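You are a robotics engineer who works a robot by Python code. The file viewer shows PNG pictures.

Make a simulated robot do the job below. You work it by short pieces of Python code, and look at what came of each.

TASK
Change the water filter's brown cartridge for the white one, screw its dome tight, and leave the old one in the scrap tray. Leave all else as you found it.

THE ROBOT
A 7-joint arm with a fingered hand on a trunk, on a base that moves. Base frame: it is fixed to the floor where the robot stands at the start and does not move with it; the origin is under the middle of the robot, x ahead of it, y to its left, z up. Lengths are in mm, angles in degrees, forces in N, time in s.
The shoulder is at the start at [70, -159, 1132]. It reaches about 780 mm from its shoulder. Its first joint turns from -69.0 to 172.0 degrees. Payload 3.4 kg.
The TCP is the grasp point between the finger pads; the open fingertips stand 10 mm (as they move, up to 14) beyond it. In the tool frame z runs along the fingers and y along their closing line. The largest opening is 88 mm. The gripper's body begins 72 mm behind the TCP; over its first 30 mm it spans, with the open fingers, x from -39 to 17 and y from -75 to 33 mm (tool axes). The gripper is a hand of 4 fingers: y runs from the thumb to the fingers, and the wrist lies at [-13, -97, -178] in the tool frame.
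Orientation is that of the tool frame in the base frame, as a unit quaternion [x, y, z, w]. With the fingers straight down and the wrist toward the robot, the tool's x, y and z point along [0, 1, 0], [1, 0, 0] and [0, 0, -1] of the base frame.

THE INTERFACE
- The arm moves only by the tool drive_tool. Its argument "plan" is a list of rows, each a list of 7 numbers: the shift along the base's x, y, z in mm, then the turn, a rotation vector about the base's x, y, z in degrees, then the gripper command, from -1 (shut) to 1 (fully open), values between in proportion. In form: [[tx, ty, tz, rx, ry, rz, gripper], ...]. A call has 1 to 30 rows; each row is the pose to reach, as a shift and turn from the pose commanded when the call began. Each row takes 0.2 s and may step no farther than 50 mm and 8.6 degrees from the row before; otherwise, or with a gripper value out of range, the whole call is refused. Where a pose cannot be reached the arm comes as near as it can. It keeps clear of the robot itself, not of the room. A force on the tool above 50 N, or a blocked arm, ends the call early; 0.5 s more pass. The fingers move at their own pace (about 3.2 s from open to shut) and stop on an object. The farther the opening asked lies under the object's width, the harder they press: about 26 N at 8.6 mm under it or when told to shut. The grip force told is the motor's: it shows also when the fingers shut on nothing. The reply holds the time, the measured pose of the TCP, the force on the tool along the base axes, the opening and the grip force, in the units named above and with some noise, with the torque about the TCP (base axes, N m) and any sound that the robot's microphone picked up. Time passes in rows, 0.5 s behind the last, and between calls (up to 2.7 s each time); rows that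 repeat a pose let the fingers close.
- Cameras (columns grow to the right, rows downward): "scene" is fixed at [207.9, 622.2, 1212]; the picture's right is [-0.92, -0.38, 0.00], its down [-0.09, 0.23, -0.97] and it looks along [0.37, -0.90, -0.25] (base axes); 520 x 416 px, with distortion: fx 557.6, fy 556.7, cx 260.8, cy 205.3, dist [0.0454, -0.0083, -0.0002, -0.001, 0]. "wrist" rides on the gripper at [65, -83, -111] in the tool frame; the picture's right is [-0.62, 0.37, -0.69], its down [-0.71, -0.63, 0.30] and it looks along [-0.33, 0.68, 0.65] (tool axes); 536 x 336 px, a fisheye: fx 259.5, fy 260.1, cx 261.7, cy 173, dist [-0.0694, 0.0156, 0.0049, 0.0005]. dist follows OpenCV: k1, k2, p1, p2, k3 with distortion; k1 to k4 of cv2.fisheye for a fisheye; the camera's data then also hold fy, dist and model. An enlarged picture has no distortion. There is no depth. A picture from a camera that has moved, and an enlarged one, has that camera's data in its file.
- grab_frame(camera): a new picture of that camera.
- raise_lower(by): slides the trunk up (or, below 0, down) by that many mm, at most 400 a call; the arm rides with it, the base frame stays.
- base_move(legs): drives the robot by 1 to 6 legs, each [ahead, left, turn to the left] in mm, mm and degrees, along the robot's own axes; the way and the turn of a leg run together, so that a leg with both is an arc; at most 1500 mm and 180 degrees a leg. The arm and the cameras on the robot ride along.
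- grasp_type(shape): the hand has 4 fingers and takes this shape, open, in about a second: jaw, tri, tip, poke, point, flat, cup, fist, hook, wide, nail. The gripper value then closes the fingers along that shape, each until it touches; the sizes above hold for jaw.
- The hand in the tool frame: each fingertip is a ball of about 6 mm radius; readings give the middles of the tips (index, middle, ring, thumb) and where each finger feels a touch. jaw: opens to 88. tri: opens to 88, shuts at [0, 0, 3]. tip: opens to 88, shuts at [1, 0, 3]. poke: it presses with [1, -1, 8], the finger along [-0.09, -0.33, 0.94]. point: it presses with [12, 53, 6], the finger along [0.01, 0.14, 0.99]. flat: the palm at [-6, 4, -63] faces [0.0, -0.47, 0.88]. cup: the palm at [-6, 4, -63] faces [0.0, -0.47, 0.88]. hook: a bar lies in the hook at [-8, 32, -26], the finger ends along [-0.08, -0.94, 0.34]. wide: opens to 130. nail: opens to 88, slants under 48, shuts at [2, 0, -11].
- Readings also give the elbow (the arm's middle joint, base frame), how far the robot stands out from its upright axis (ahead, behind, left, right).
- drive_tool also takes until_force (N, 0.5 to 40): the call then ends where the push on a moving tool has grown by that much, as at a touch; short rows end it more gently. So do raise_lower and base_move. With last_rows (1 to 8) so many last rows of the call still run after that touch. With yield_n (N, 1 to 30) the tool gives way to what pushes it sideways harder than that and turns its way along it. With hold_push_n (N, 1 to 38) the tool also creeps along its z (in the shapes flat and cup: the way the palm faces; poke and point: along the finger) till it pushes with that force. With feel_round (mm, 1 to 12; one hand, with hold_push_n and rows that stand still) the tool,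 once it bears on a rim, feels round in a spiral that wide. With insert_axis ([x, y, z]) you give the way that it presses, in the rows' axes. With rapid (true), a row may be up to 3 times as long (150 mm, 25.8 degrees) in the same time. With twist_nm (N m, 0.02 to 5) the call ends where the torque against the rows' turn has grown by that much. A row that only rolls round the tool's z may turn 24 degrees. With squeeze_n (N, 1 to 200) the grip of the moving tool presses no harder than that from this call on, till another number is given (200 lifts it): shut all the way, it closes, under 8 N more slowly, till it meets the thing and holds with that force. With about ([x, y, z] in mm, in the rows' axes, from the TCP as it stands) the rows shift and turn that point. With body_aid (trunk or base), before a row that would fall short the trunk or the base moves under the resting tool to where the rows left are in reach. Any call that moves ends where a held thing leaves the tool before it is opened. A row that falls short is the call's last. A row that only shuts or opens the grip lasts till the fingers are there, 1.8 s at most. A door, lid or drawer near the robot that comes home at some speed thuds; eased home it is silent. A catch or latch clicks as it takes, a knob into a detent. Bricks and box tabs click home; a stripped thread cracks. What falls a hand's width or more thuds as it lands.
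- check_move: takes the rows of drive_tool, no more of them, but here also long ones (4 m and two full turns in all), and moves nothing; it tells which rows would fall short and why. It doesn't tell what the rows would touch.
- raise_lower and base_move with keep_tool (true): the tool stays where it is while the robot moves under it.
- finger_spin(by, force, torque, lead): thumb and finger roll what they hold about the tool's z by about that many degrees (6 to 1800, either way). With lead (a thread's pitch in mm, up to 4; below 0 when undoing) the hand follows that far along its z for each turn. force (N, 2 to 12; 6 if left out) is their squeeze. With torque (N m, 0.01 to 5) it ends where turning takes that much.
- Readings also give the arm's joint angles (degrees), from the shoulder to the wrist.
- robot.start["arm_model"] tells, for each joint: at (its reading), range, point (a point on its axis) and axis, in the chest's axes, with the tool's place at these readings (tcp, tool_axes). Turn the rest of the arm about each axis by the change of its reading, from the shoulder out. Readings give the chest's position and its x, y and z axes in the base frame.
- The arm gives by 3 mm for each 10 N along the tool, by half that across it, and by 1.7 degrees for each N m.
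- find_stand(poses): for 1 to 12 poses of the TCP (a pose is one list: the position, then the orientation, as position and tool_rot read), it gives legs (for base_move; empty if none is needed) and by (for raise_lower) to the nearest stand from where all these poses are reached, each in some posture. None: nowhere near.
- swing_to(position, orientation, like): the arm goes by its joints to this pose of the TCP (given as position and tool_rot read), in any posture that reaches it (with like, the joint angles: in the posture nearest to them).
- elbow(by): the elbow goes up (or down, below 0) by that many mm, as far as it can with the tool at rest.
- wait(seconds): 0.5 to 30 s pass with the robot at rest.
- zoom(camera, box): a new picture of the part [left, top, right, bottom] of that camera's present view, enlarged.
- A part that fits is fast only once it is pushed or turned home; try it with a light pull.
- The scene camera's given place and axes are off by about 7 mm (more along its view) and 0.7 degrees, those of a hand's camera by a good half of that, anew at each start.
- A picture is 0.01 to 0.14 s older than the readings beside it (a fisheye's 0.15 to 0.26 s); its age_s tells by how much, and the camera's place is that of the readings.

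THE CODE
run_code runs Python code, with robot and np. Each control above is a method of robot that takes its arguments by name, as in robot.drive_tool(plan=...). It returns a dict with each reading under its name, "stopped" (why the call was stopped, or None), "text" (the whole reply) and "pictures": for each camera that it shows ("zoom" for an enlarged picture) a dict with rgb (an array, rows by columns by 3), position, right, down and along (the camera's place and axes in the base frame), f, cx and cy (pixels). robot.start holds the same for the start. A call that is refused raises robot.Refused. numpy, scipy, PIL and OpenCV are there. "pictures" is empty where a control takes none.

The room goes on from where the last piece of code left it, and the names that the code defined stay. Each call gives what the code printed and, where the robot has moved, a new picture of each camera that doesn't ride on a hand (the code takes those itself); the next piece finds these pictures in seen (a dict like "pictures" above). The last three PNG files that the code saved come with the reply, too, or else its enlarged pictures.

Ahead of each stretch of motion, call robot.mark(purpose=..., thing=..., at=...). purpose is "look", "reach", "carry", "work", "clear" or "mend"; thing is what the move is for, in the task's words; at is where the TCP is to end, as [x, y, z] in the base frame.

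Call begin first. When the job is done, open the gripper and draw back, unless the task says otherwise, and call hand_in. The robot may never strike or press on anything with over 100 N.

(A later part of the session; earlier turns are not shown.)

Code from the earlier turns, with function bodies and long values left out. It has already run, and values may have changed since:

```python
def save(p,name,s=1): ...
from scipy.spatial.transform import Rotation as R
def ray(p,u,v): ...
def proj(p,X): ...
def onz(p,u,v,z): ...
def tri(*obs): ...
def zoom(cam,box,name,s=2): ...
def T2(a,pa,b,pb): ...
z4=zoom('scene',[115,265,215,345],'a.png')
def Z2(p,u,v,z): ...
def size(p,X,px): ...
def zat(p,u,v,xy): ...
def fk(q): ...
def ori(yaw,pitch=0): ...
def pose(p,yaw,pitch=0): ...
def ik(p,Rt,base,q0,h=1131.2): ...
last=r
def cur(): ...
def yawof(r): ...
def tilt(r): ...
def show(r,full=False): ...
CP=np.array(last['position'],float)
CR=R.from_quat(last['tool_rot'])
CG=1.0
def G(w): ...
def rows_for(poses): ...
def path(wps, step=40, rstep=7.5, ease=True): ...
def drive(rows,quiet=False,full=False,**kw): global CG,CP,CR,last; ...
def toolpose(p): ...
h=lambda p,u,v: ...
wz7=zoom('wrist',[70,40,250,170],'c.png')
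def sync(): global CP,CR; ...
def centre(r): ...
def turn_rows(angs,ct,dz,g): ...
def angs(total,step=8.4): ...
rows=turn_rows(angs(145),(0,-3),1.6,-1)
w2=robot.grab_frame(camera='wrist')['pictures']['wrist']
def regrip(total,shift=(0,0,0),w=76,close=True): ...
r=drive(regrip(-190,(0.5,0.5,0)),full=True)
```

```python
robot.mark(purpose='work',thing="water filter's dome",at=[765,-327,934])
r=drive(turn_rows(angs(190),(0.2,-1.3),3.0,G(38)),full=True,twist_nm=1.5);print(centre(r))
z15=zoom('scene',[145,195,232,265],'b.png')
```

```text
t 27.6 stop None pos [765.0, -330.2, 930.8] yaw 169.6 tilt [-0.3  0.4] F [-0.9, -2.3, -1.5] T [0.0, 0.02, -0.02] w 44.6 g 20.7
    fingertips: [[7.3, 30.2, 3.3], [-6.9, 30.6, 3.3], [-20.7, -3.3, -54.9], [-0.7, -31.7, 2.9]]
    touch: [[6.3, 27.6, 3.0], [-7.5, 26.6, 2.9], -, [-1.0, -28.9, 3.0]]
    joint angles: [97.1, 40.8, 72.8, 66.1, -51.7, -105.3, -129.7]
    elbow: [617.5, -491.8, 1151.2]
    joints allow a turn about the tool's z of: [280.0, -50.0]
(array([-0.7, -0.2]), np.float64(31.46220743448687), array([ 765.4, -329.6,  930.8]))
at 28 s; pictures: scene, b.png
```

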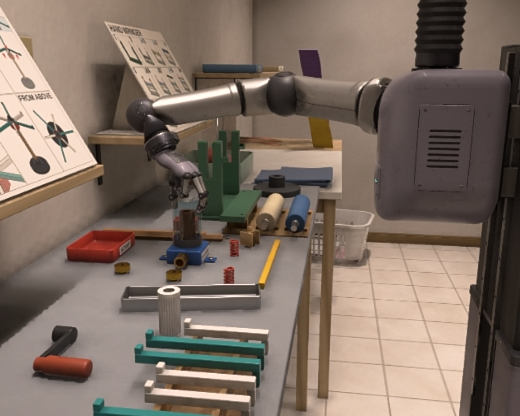

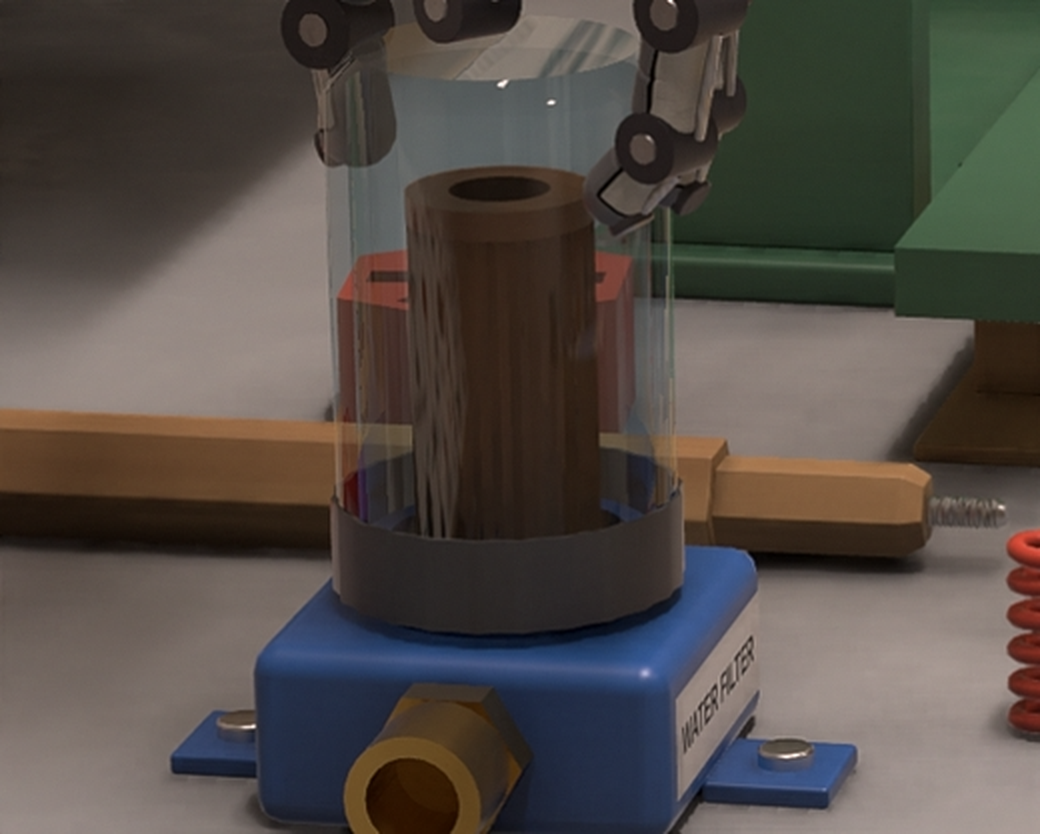

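```python
r=drive([[0,0,z,0,0,0,G(36)] for z in (1,2,3,4,5,6)],full=True,until_force=4);print(centre(r))
z16=zoom('scene',[145,195,232,265],'b.png')
```

```text
t 29.1 stop stopped in row 5: the force on the tool changed by as much as was asked; the commanded pose now lies on the row's line, as far along as the tool got pos [764.9, -330.2, 930.9] yaw 169.7 tilt [-0.3  0.4] F [-1.0, -3.8, -0.2] T [-0.01, 0.05, -0.02] w 44.0 g 23.8
    fingertips: [[8.6, 30.0, 4.3], [-7.2, 31.2, 2.8], [-20.7, -3.3, -54.9], [0.1, -32.1, 2.9]]
    touch: [[6.6, 26.9, 4.2], [-7.4, 26.7, 3.3], -, [0.0, -28.4, 3.2]]
    joint angles: [97.2, 40.8, 72.6, 66.2, -51.6, -105.3, -129.9]
    elbow: [617.5, -491.8, 1151.2]
    joints allow a turn about the tool's z of: [280.0, -50.0]
    stopped in row 5: the force on the tool changed by as much as was asked; the commanded pose now lies on the row's line, as far along as the tool got
(array([-1.6, -0.2]), np.float64(31.917640397586272), array([ 765.4, -328.6,  930.9]))
at 29 s; pictures: scene, b.png
```

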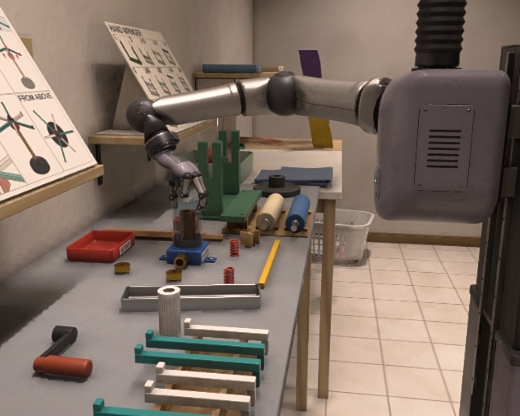

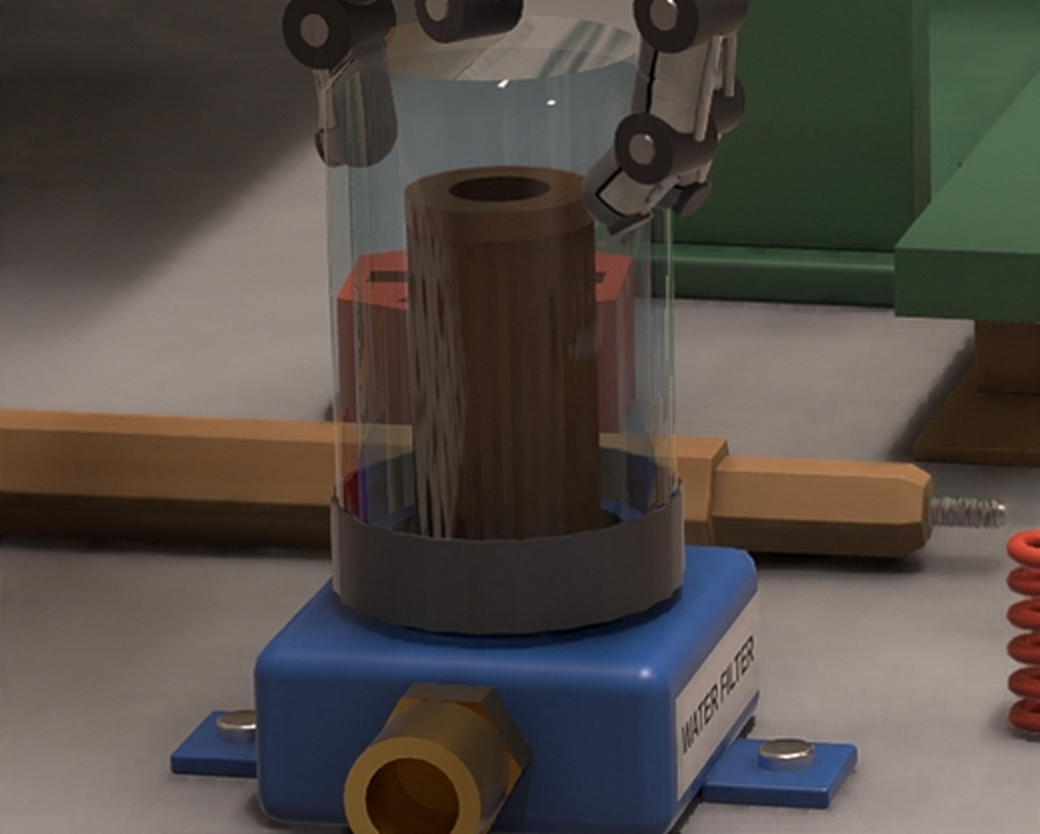

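```python
robot.mark(purpose='reach',thing="water filter's dome",at=[767,-329,931])
def regrip(total,shift=(0,0,0),w=76,close=True,ct=(0,-1)):
    rows=[[0,0,0,0,0,0,G(w)]]
    a=angs(total,20);rr=turn_rows(a,ct,0,G(w))
    for row,ai in zip(rr,a):
        for k in range(3): row[k]+=shift[k]*ai/total
    rows+=rr
    if close: rows+=[rows[-1][:6]+[G(34)]]
    return rows
r=drive(regrip(-190,(0,0,0)));print(centre(r))
robot.mark(purpose='work',thing="water filter's dome",at=[765,-329,935])
r=drive(turn_rows(angs(190),(0,-1.0),4.5,G(34)),full=True,twist_nm=1.5);print(centre(r))
z17=zoom('scene',[145,195,232,265],'b.png')
```

```text
t 34.1 stop None pos [766.9, -328.4, 931.9] yaw -20.4 tilt [ 0.1 -0.3] F [-2.4, 1.4, -0.1] T [-0.01, -0.01, -0.04] w 44.0 g 26.0
    touch: [[7.1, 27.0, 3.6], [-6.3, 28.0, 3.6], -, [0.0, -29.1, 3.0]]
    joints allow a turn about the tool's z of: [90.0, -240.0]
(array([-2.6, -0.3]), np.float64(31.920235697384733), array([ 765.7, -330.8,  931.9]))
t 39.5 stop None pos [767.0, -329.2, 935.3] yaw 169.7 tilt [-0.3  0.7] F [-0.3, -0.9, -4.8] T [0.0, 0.04, -0.03] w 42.7 g 25.6
    fingertips: [[6.9, 31.4, 4.1], [-6.4, 31.4, 3.1], [-20.9, -4.0, -54.7], [-0.2, -31.2, 2.8]]
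    touch: [[7.3, 28.4, 4.2], [-6.3, 27.1, 3.5], -, [0.4, -28.2, 2.7]]
    joint angles: [98.8, 40.5, 70.3, 66.1, -49.9, -104.7, -130.6]
    elbow: [617.0, -492.1, 1157.1]
    joints allow a turn about the tool's z of: [280.0, -50.0]
(array([0.3, 0.5]), np.float64(31.65479617313449), array([ 766.5, -329.4,  935.3]))
at 39 s; pictures: scene, b.png
```

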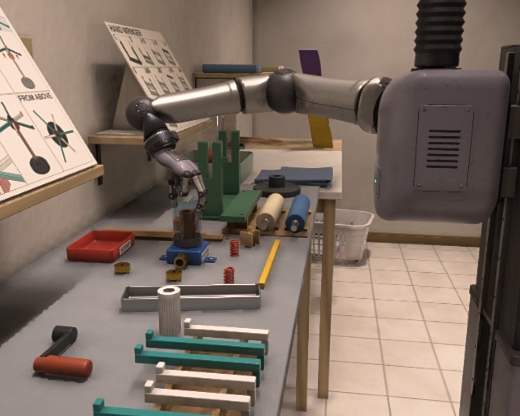

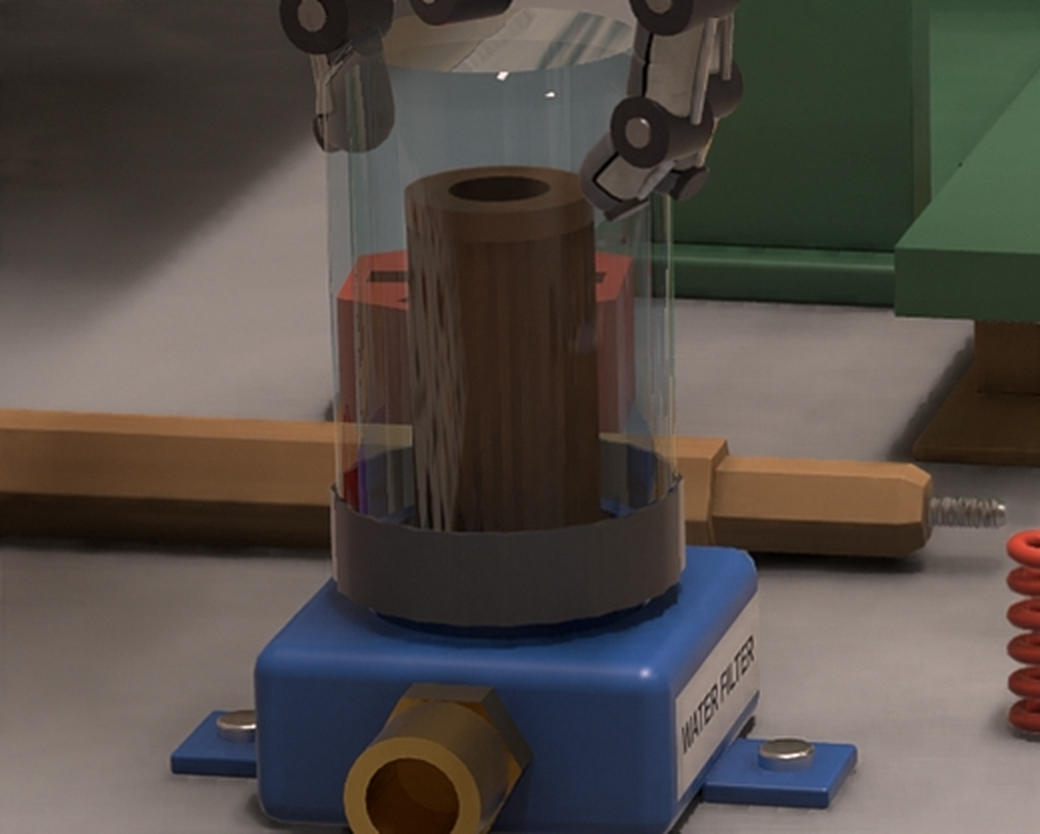

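```python
robot.mark(purpose='reach',thing="water filter's dome",at=[767,-329,932])
r=drive(regrip(-190,(0,0,-3.5)));print(centre(r))
robot.mark(purpose='work',thing="water filter's dome",at=[765,-329,936])
r=drive(turn_rows(angs(190),(0,-1.0),4.5,G(34)),full=True,twist_nm=1.5);print(centre(r))
z18=zoom('scene',[145,195,232,265],'b.png')
```

```text
t 45.0 stop None pos [767.6, -328.0, 933.3] yaw -20.2 tilt [-0.2 -0.4] F [-0.5, 1.6, -0.5] T [-0.02, 0.03, 0.01] w 45.9 g 25.8
    touch: [[6.2, 25.8, 2.7], [-7.2, 25.5, 3.2], -, [0.3, -29.8, 2.4]]
    joints allow a turn about the tool's z of: [90.0, -240.0]
(array([-1. , -1.7]), np.float64(31.65744061204264), array([ 765.6, -328.4,  933.3]))
t 50.3 stop None pos [765.2, -328.7, 935.6] yaw 169.5 tilt [-0.3  0.4] F [-2.7, -2.1, -5.3] T [-0.03, 0.07, 0.0] w 42.7 g 25.2
    fingertips: [[7.9, 29.6, 3.7], [-7.0, 29.6, 2.4], [-22.8, -4.7, -56.4], [0.2, -31.8, 3.4]]
    touch: [[6.9, 26.7, 2.8], [-5.6, 28.0, 3.3], -, [0.2, -29.6, 2.7]]
    joint angles: [99.5, 40.3, 69.1, 66.2, -49.2, -104.4, -130.5]
    elbow: [616.5, -493.2, 1164.6]
    joints allow a turn about the tool's z of: [280.0, -50.0]
(array([ 0.4, -0.6]), np.float64(31.152468944961733), array([ 765.8, -329.3,  935.6]))
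at 50 s; pictures: scene, b.png
```

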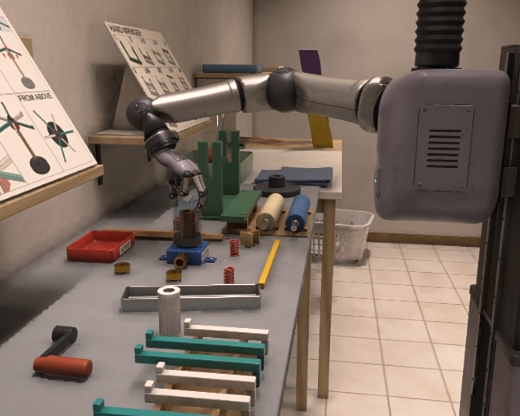

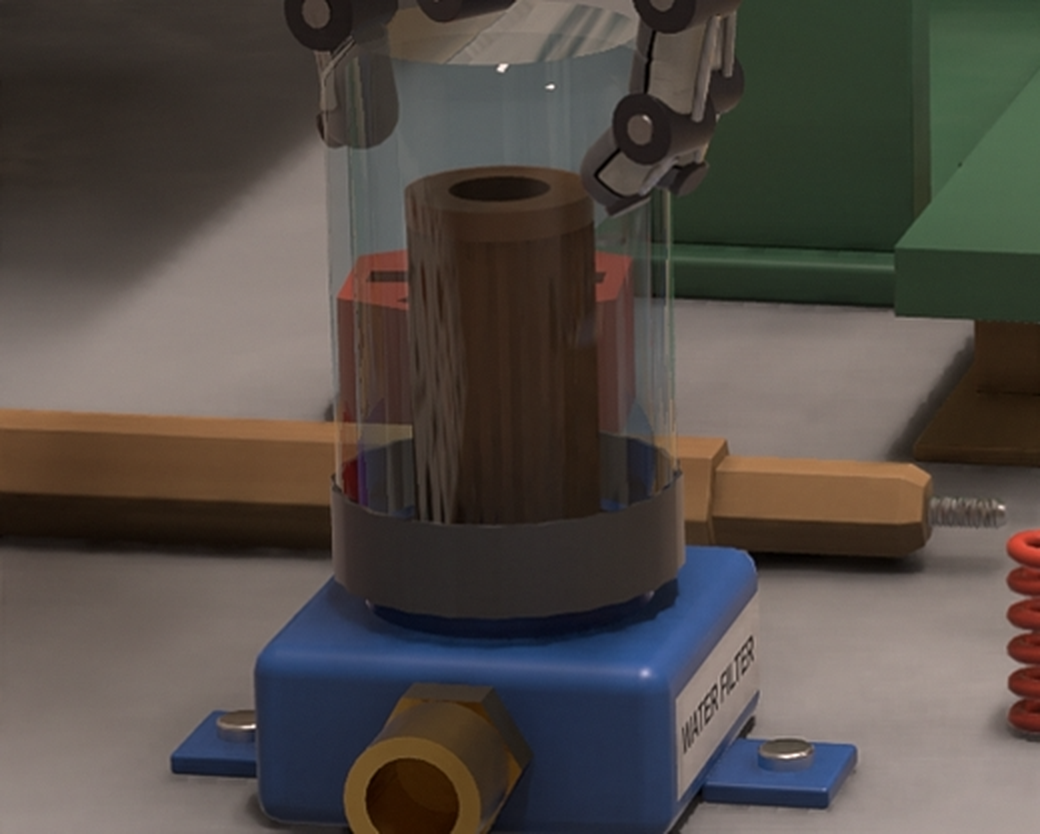

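```python
robot.mark(purpose='reach',thing="water filter's dome",at=[767,-329,934])
r=drive(regrip(-190,(-0.3,0,-3.0)));print(centre(r))
robot.mark(purpose='work',thing="water filter's dome",at=[765,-329,938])
r=drive(turn_rows(angs(190),(0,-1.2),4.5,G(34)),full=True,twist_nm=1.5);print(centre(r))
z19=zoom('scene',[145,195,232,265],'b.png')
```

```text
t 55.8 stop None pos [765.2, -329.1, 935.8] yaw -20.2 tilt [-0.  -0.2] F [-1.1, 1.8, -0.4] T [-0.02, 0.01, 0.03] w 44.2 g 26.0
    touch: [[6.8, 28.0, 2.7], [-7.1, 27.8, 3.3], -, [0.9, -28.6, 3.0]]
    joints allow a turn about the tool's z of: [90.0, -240.0]
(array([ 0.4, -0.1]), np.float64(31.711312872421693), array([ 765.3, -328.7,  935.8]))
t 61.1 stop None pos [767.0, -329.1, 938.1] yaw 169.7 tilt [-0.2  0.6] F [-1.2, -3.1, -4.4] T [-0.03, -0.05, -0.03] w 42.7 g 25.6
    fingertips: [[7.8, 30.0, 2.8], [-6.3, 30.9, 3.1], [-21.1, -4.1, -55.5], [0.2, -31.8, 3.4]]
    touch: [[6.5, 27.2, 2.9], [-7.5, 27.8, 2.7], -, [-0.4, -29.3, 2.8]]
    joint angles: [101.5, 39.9, 65.9, 66.4, -47.1, -103.4, -131.6]
    elbow: [618.7, -490.5, 1166.1]
    joints allow a turn about the tool's z of: [280.0, -50.0]
(array([-1.2, -0.3]), np.float64(31.57224046417182), array([ 767.5, -328. ,  938.1]))
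at 61 s; pictures: scene, b.png
```

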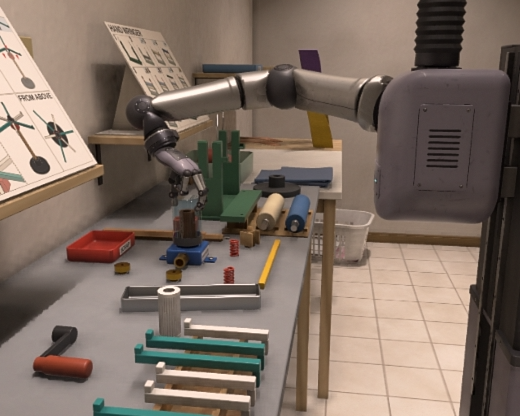

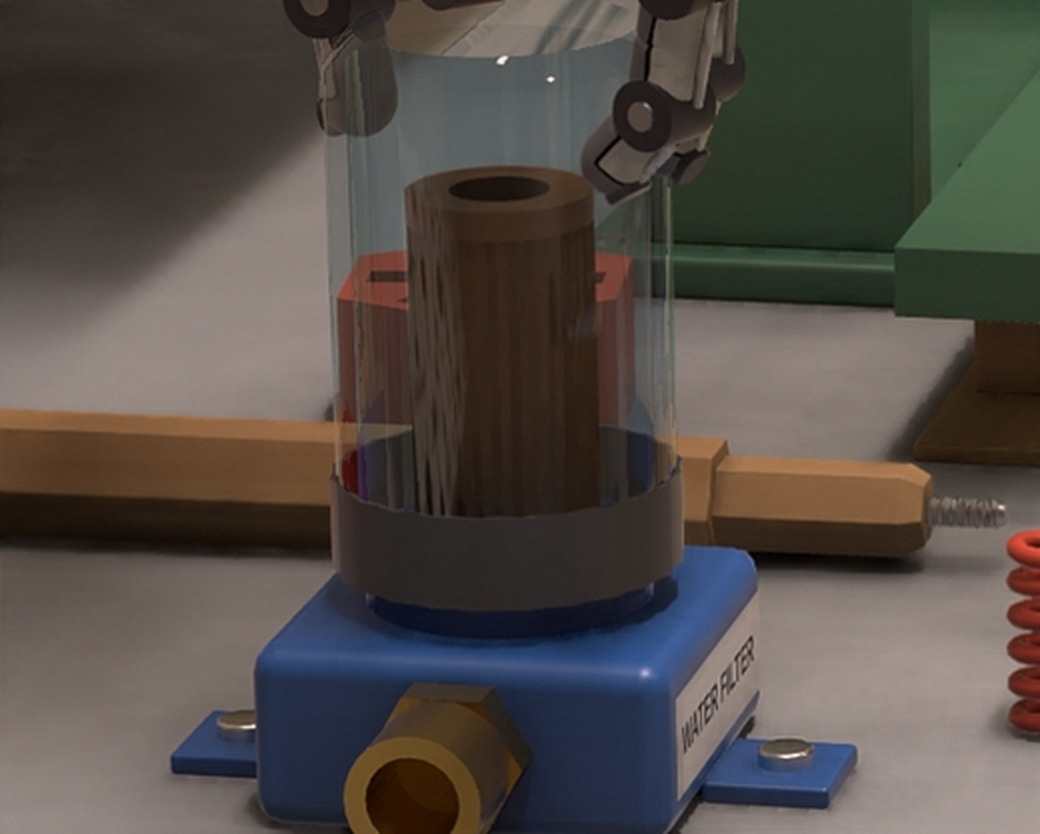

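```python
robot.mark(purpose='reach',thing="water filter's dome",at=[767,-329,935])
r=drive(regrip(-190,(0,0,-3.5)));print(centre(r))
robot.mark(purpose='work',thing="water filter's dome",at=[765,-329,939])
r=drive(turn_rows(angs(190),(0,-1.2),4.5,G(34)),full=True,twist_nm=1.5);print(centre(r))
z20=zoom('scene',[145,195,232,265],'b.png')
```

```text
t 67.1 stop None pos [766.2, -327.8, 936.8] yaw -20.0 tilt [-0.1 -0.3] F [-1.8, 1.0, 0.0] T [0.04, 0.08, 0.0] w 44.4 g 25.9
    touch: [[7.3, 27.4, 3.1], [-6.0, 28.0, 3.3], -, [0.4, -28.6, 2.7]]
    joints allow a turn about the tool's z of: [170.0, -240.0]
(array([1.6, 0.2]), np.float64(31.72127965496357), array([ 766.9, -326.4,  936.8]))
t 72.9 stop None pos [765.6, -329.3, 940.6] yaw 170.0 tilt [0.1 0.4] F [0.6, -0.3, -0.6] T [0.0, -0.09, -0.01] w 43.2 g 25.6
    fingertips: [[7.1, 31.4, 3.0], [-8.0, 30.7, 4.7], [-21.1, -4.3, -54.2], [0.8, -31.7, 2.8]]
    touch: [[6.1, 27.7, 3.7], [-6.1, 27.7, 4.5], -, [1.2, -28.8, 2.9]]
    joint angles: [103.5, 39.4, 62.8, 66.8, -45.5, -102.5, -132.3]
    elbow: [616.1, -486.5, 1177.3]
    joints allow a turn about the tool's z of: [360.0, -50.0]
(array([1. , 0.1]), np.float64(31.846791022973253), array([ 765.3, -330.2,  940.6]))
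at 73 s; pictures: scene, b.png
```

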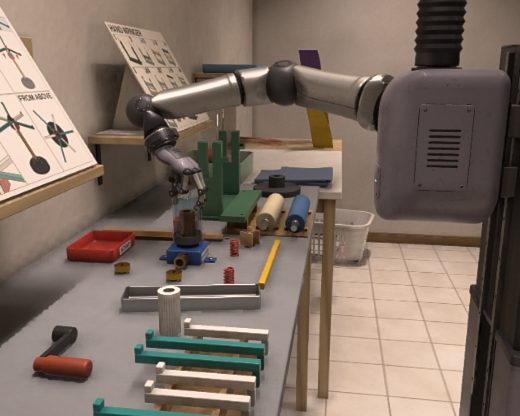

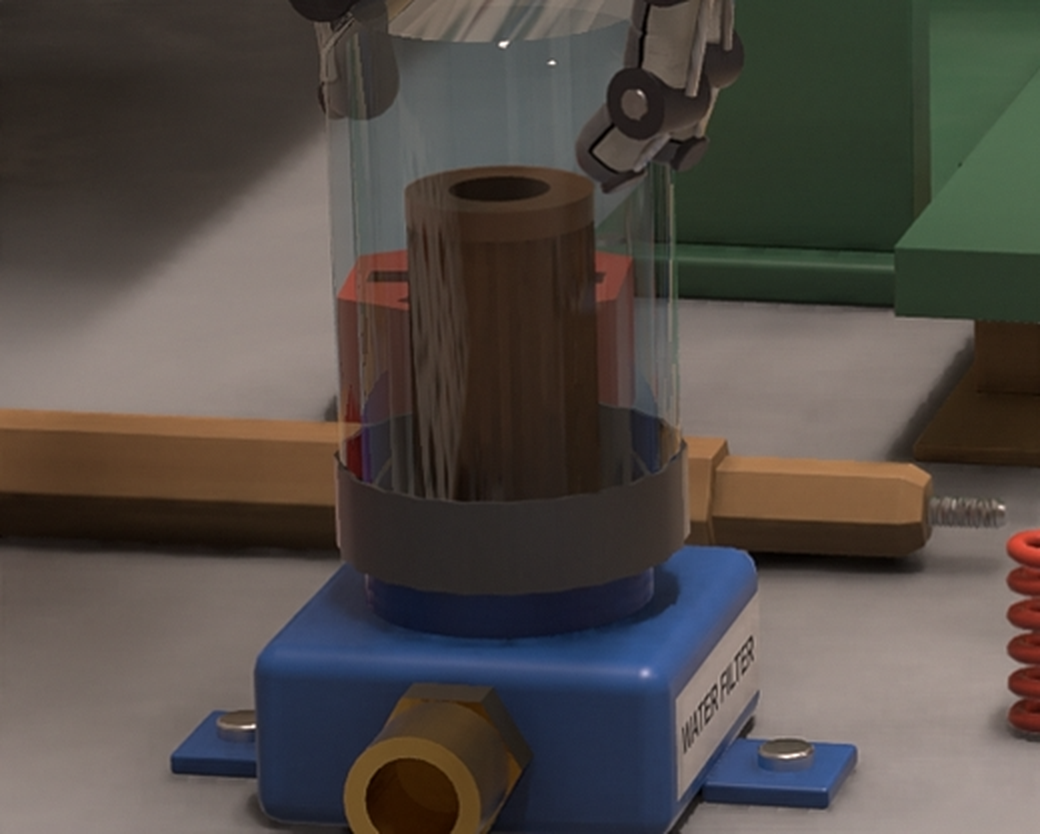

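```python
print(CP)
DOME_FREE_CP=CP.copy()
wzd0=zoom('wrist',[150,130,330,320],'c.png')
DS=np.array([657,-305.])
robot.mark(purpose='carry',thing="water filter's dome",at=[657,-305,897])
x,y,z=CP
rows=path([([x,y,z+8],ori(170),CG)],step=4,ease=False)
P0=CP.copy();CP=CP+[0,0,8]
rr=path([([x,y,1012],ori(170),CG),([x-8,y+2,1024],ori(167),CG),([x-30,y+7,1027],ori(160),CG),([DS[0]+30,DS[1]-6,1015],ori(140),CG),([DS[0]+5,DS[1],985],ori(130),CG),([*DS,950],ori(122),CG),([*DS,908],ori(115),CG)],step=22)
CP=P0
for q in rr:q[2]+=8
rows+=rr
print(len(rows),robot.check_move(plan=rows)['text'])
r=drive(rows)
if not r['stopped']:
    r=drive([[0,0,-2*i,0,0,0,CG] for i in range(1,11)],until_force=3,full=True)
z21=zoom('scene',[150,180,280,284],'b.png')
w3=robot.grab_frame(camera='wrist')['pictures']['wrist'];save(w3,'a.png',2)
```

```text
[ 763.8 -330.   938.9]
16 every row is in reach
fingertips at the last pose, as now bent (base frame): [[638.0, -278.0, 906.0], [652.0, -272.0, 906.0], [678.0, -298.0, 965.0], [670.0, -333.0, 908.0]]
t 77.5 stop None pos [656.9, -302.3, 910.1] yaw 115.1 tilt [-0.1 -0.2] F [0.8, 0.2, -1.4] T [-0.04, 0.03, -0.01] w 42.3 g 25.2
    touch: [[6.9, 29.1, 4.8], [-6.0, 27.3, 3.8], -, [0.9, -27.9, 2.7]]
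    joints allow a turn about the tool's z of: [80.0, -140.0]
t 79.6 stop stopped in row 8: the force on the tool changed by as much as was asked; the commanded pose now lies on the row's line, as far along as the tool got pos [658.2, -303.6, 899.8] yaw 115.1 tilt [-0.1 -0.1] F [-0.1, -0.2, 0.1] T [0.01, 0.03, -0.01] w 42.3 g 24.9
    fingertips: [[7.1, 31.4, 3.0], [-7.0, 30.2, 2.6], [-21.1, -4.3, -54.2], [0.9, -30.7, 1.7]]
    touch: [[6.9, 27.7, 3.3], [-7.0, 27.3, 2.3], -, [1.0, -28.4, 2.1]]
    joint angles: [116.9, 66.6, 47.9, 114.0, -49.1, -55.0, -75.5]
    elbow: [540.5, -601.6, 1174.3]
    joints allow a turn about the tool's z of: [80.0, -140.0]
    stopped in row 8: the force on the tool changed by as much as was asked; the commanded pose now lies on the row's line, as far along as the tool got
at 80 s; pictures: scene, c.png, b.png, a.png
```

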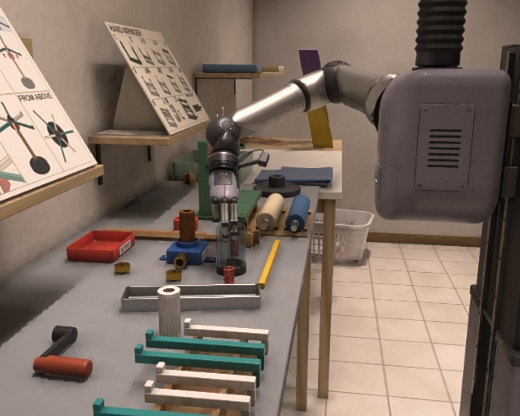

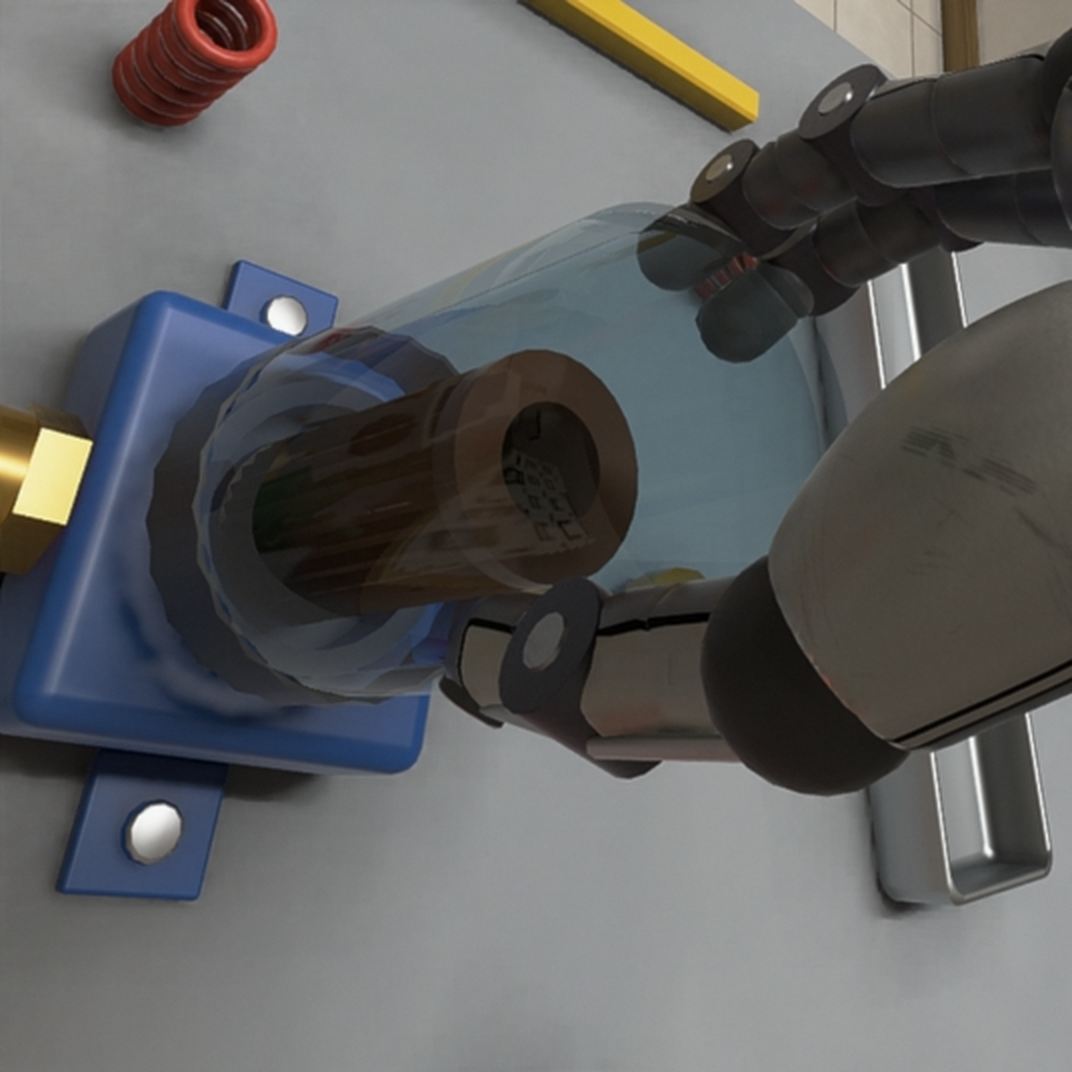

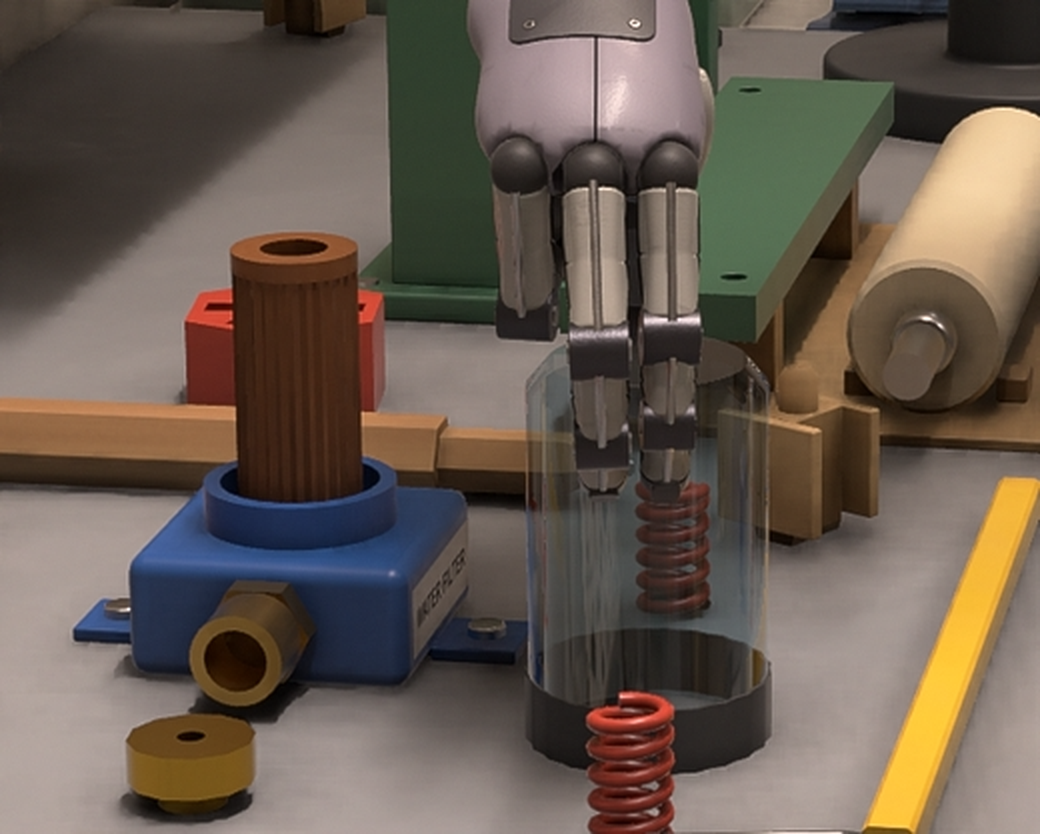

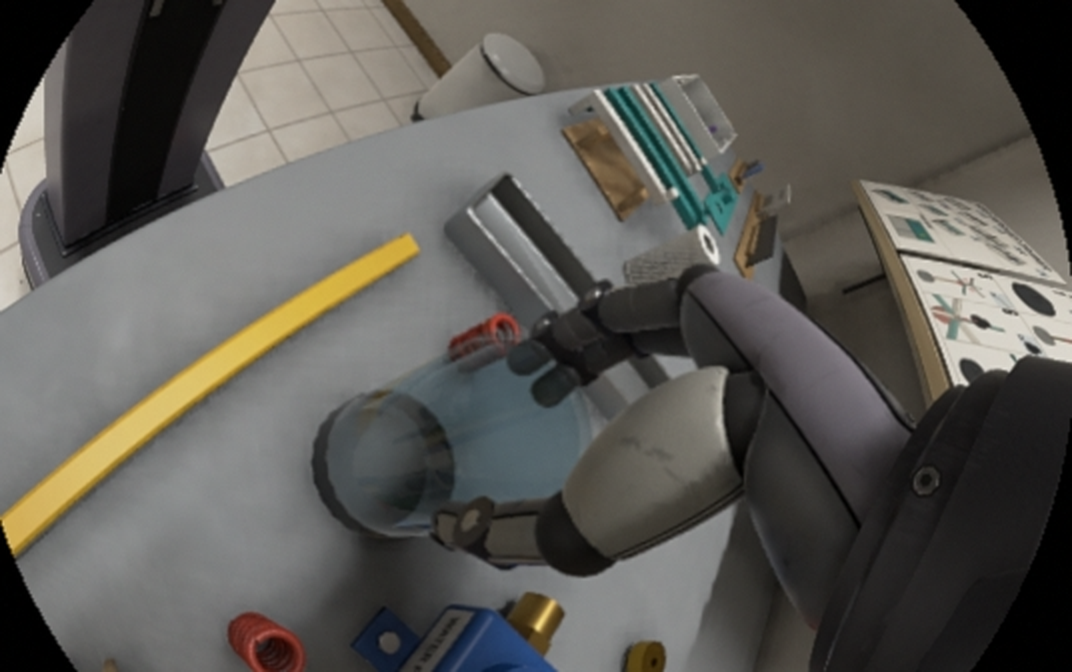

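```python
wzw=zoom('wrist',[290,80,390,170],'c.png')
DOME_SET=np.array([657.6,-303.0,899.8])
robot.mark(purpose='clear',thing="water filter's dome",at=[658,-303,945])
x,y,z=CP;D=np.array([766.0,-328.7])
CG=G(76)
rows=[[0,0,0,0,0,0,CG]]+path([([x,y,938],ori(112),G(76))],step=22,ease=False)
r=drive(rows,quiet=True)
robot.mark(purpose='reach',thing="brown cartridge",at=[766,-329,908])
rows=path([([x+12,y-3,952],ori(105),G(74)),([D[0]-18,D[1]+4,955],ori(80),G(62)),([*D,940],ori(72),G(58)),([*D,908],ori(70),G(50))],step=22)
rows+=[rows[-1][:6]+[G(10)]]*2
r=drive(rows,full=True,squeeze_n=18);print(centre(r))
wzb=zoom('wrist',[150,130,330,320],'a.png')
z22=zoom('scene',[145,195,232,265],'b.png')
```

```text
t 85.4 stop None pos [766.1, -328.2, 907.2] yaw 70.0 tilt [-0.2 -0.2] F [-0.3, 1.8, 0.7] T [0.02, -0.01, -0.01] w 22.4 g 12.8
    mean force: [-0.32, 0.06, 0.28]
    fingertips: [[7.2, 17.0, 4.2], [-7.2, 18.3, 4.3], [-21.2, -6.4, -51.9], [0.1, -19.3, 1.8]]
    touch: [[6.5, 12.6, 4.4], [-7.3, 14.0, 3.8], -, [-1.1, -16.6, 2.1]]
    joint angles: [122.2, 66.9, 42.1, 105.5, -60.1, -37.6, -37.0]
    elbow: [533.6, -604.6, 1183.4]
    joints allow a turn about the tool's z of: [10.0, -150.0]
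(array([-1.6, -0.1]), np.float64(19.25332120928366), array([ 767.6, -328.9,  907.2]))
at 85 s; pictures: scene, c.png, a.png, b.png
```

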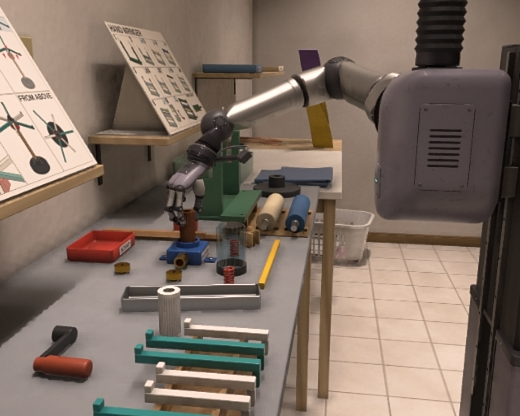

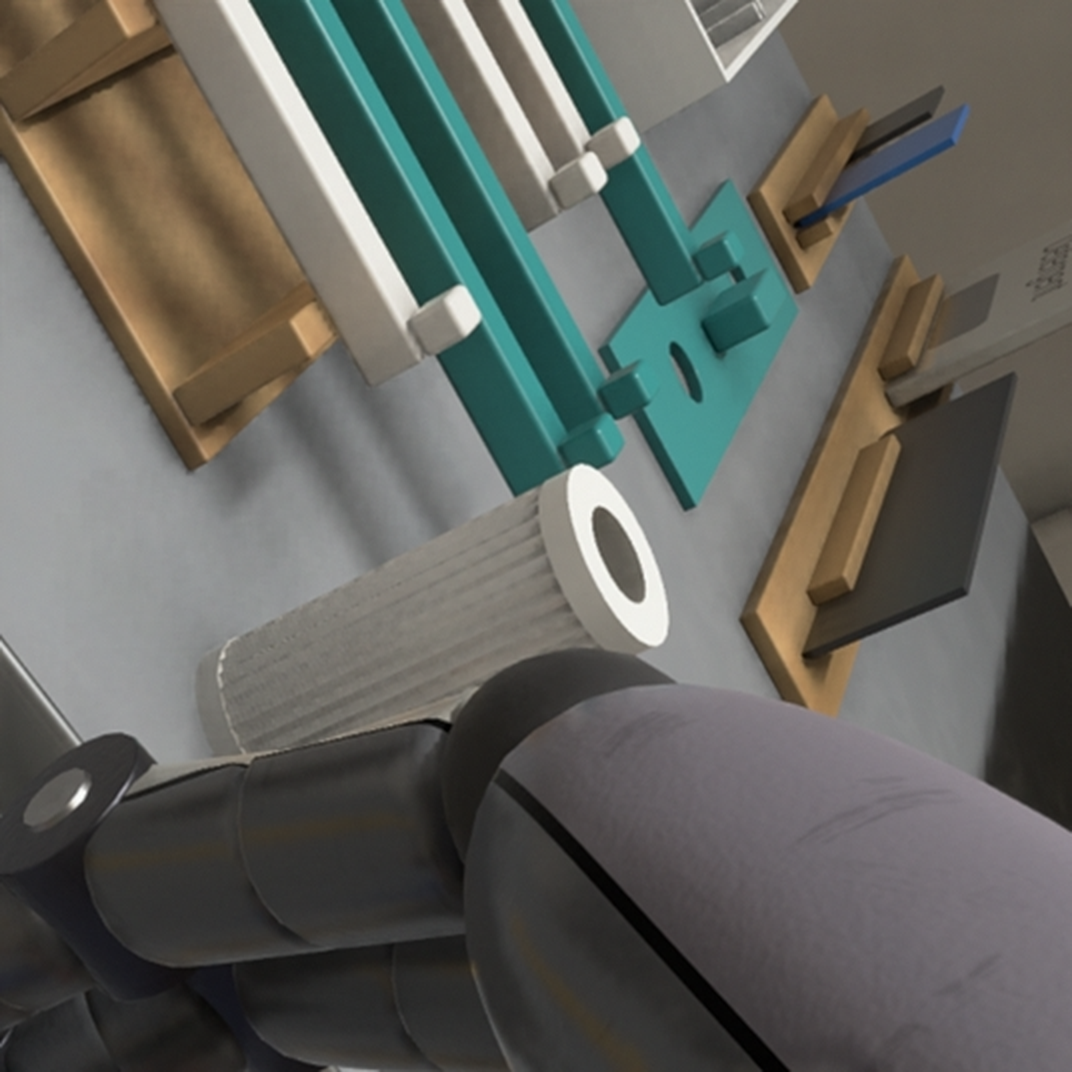

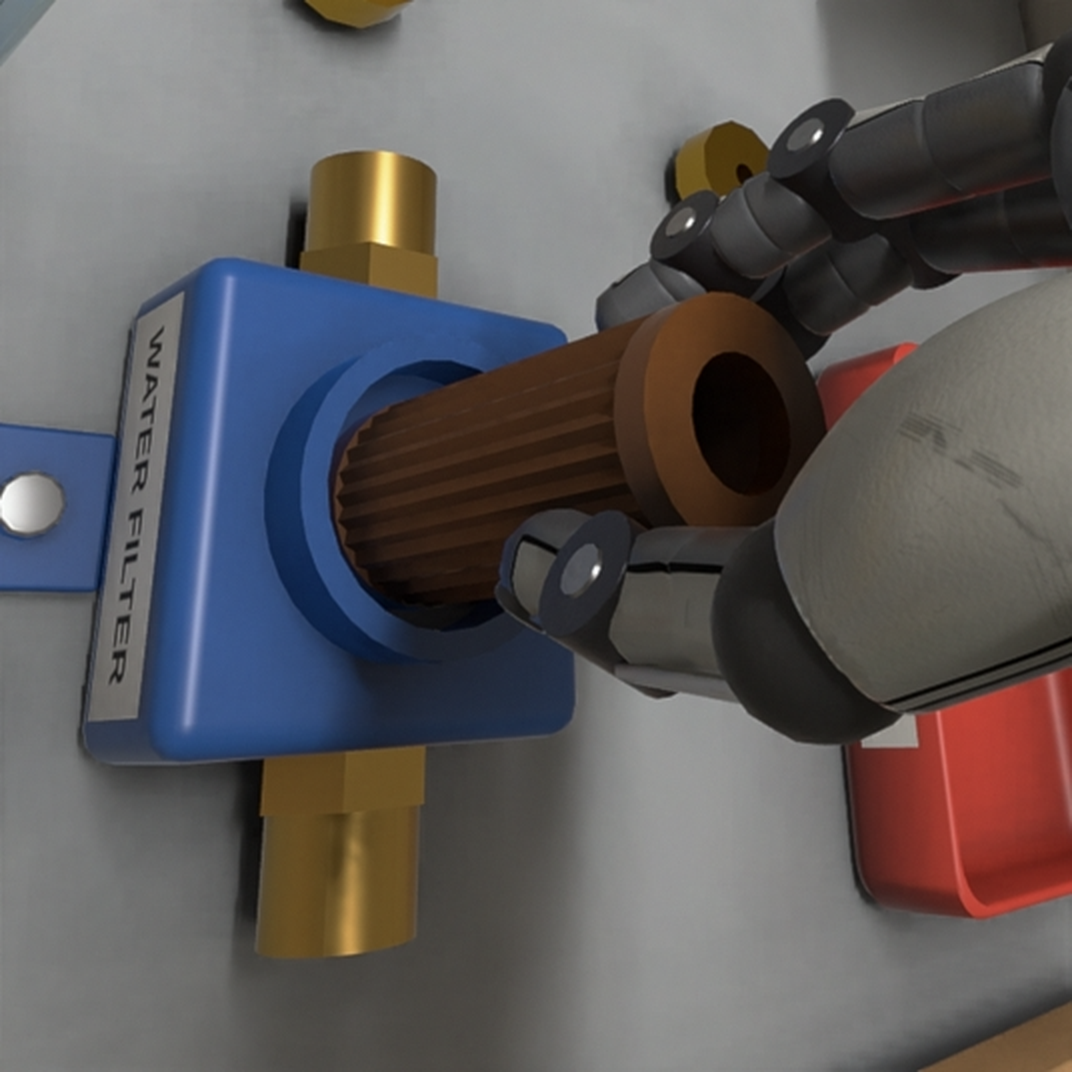

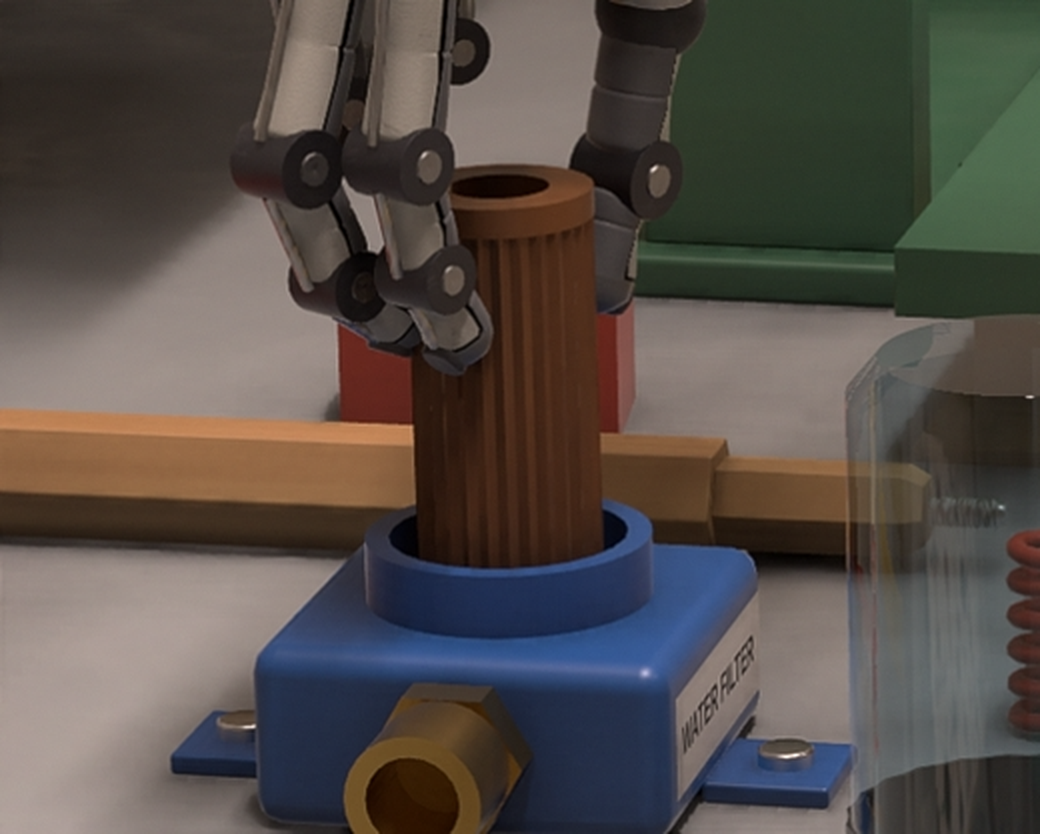

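```python
print('white',tri(h(wzw,619,555),h(z4,558,263)),'rack nub',tri(h(wzw,463,308),h(z4,756,572)),'teal nub',tri(h(wzw,608,434),h(z4,358,688)))
print('scrap rim',[Z2(wz7,*q,846) for q in [(622,412),(968,597),(963,812),(570,672)]])
BROWN_CP=CP.copy()
robot.mark(purpose='work',thing="brown cartridge",at=[766,-329,962])
r=drive([[0,0,z,0,0,0,CG] for z in (2,6,12,20,30,43,55)],full=True)
wzb2=zoom('wrist',[150,130,330,320],'a.png')
z23=zoom('scene',[135,180,245,268],'b.png')
```

```text
white (array([622.8, -27.3, 891.4]), [0.2, 0.2]) rack nub (array([569.4,  12. , 871.8]), [0.1, 0.1]) teal nub (array([598.3,  60.2, 871.7]), [0.6, 0.6])
scrap rim [array([ 988.5, -221.6,  846. ]), array([1023.6, -348.7,  846. ]), array([ 928.1, -372.4,  846. ]), array([ 893. , -246.3,  846. ])]
t 87.4 stop None pos [765.0, -330.0, 960.7] yaw 70.0 tilt [-0.2 -0.2] F [0.7, -0.2, -0.7] T [0.0, 0.01, 0.0] w 22.1 g 12.6
    fingertips: [[7.2, 17.0, 4.2], [-7.2, 18.3, 4.3], [-20.6, -3.9, -55.1], [0.1, -19.3, 1.8]]
    touch: [[5.7, 13.0, 4.0], [-7.1, 13.7, 3.8], -, [-1.2, -15.8, 2.4]]
    joint angles: [130.0, 67.8, 43.2, 106.3, -58.8, -45.2, -33.9]
    elbow: [523.8, -609.0, 1197.3]
    joints allow a turn about the tool's z of: [260.0, -150.0]
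at 87 s; pictures: scene, a.png, b.png
```

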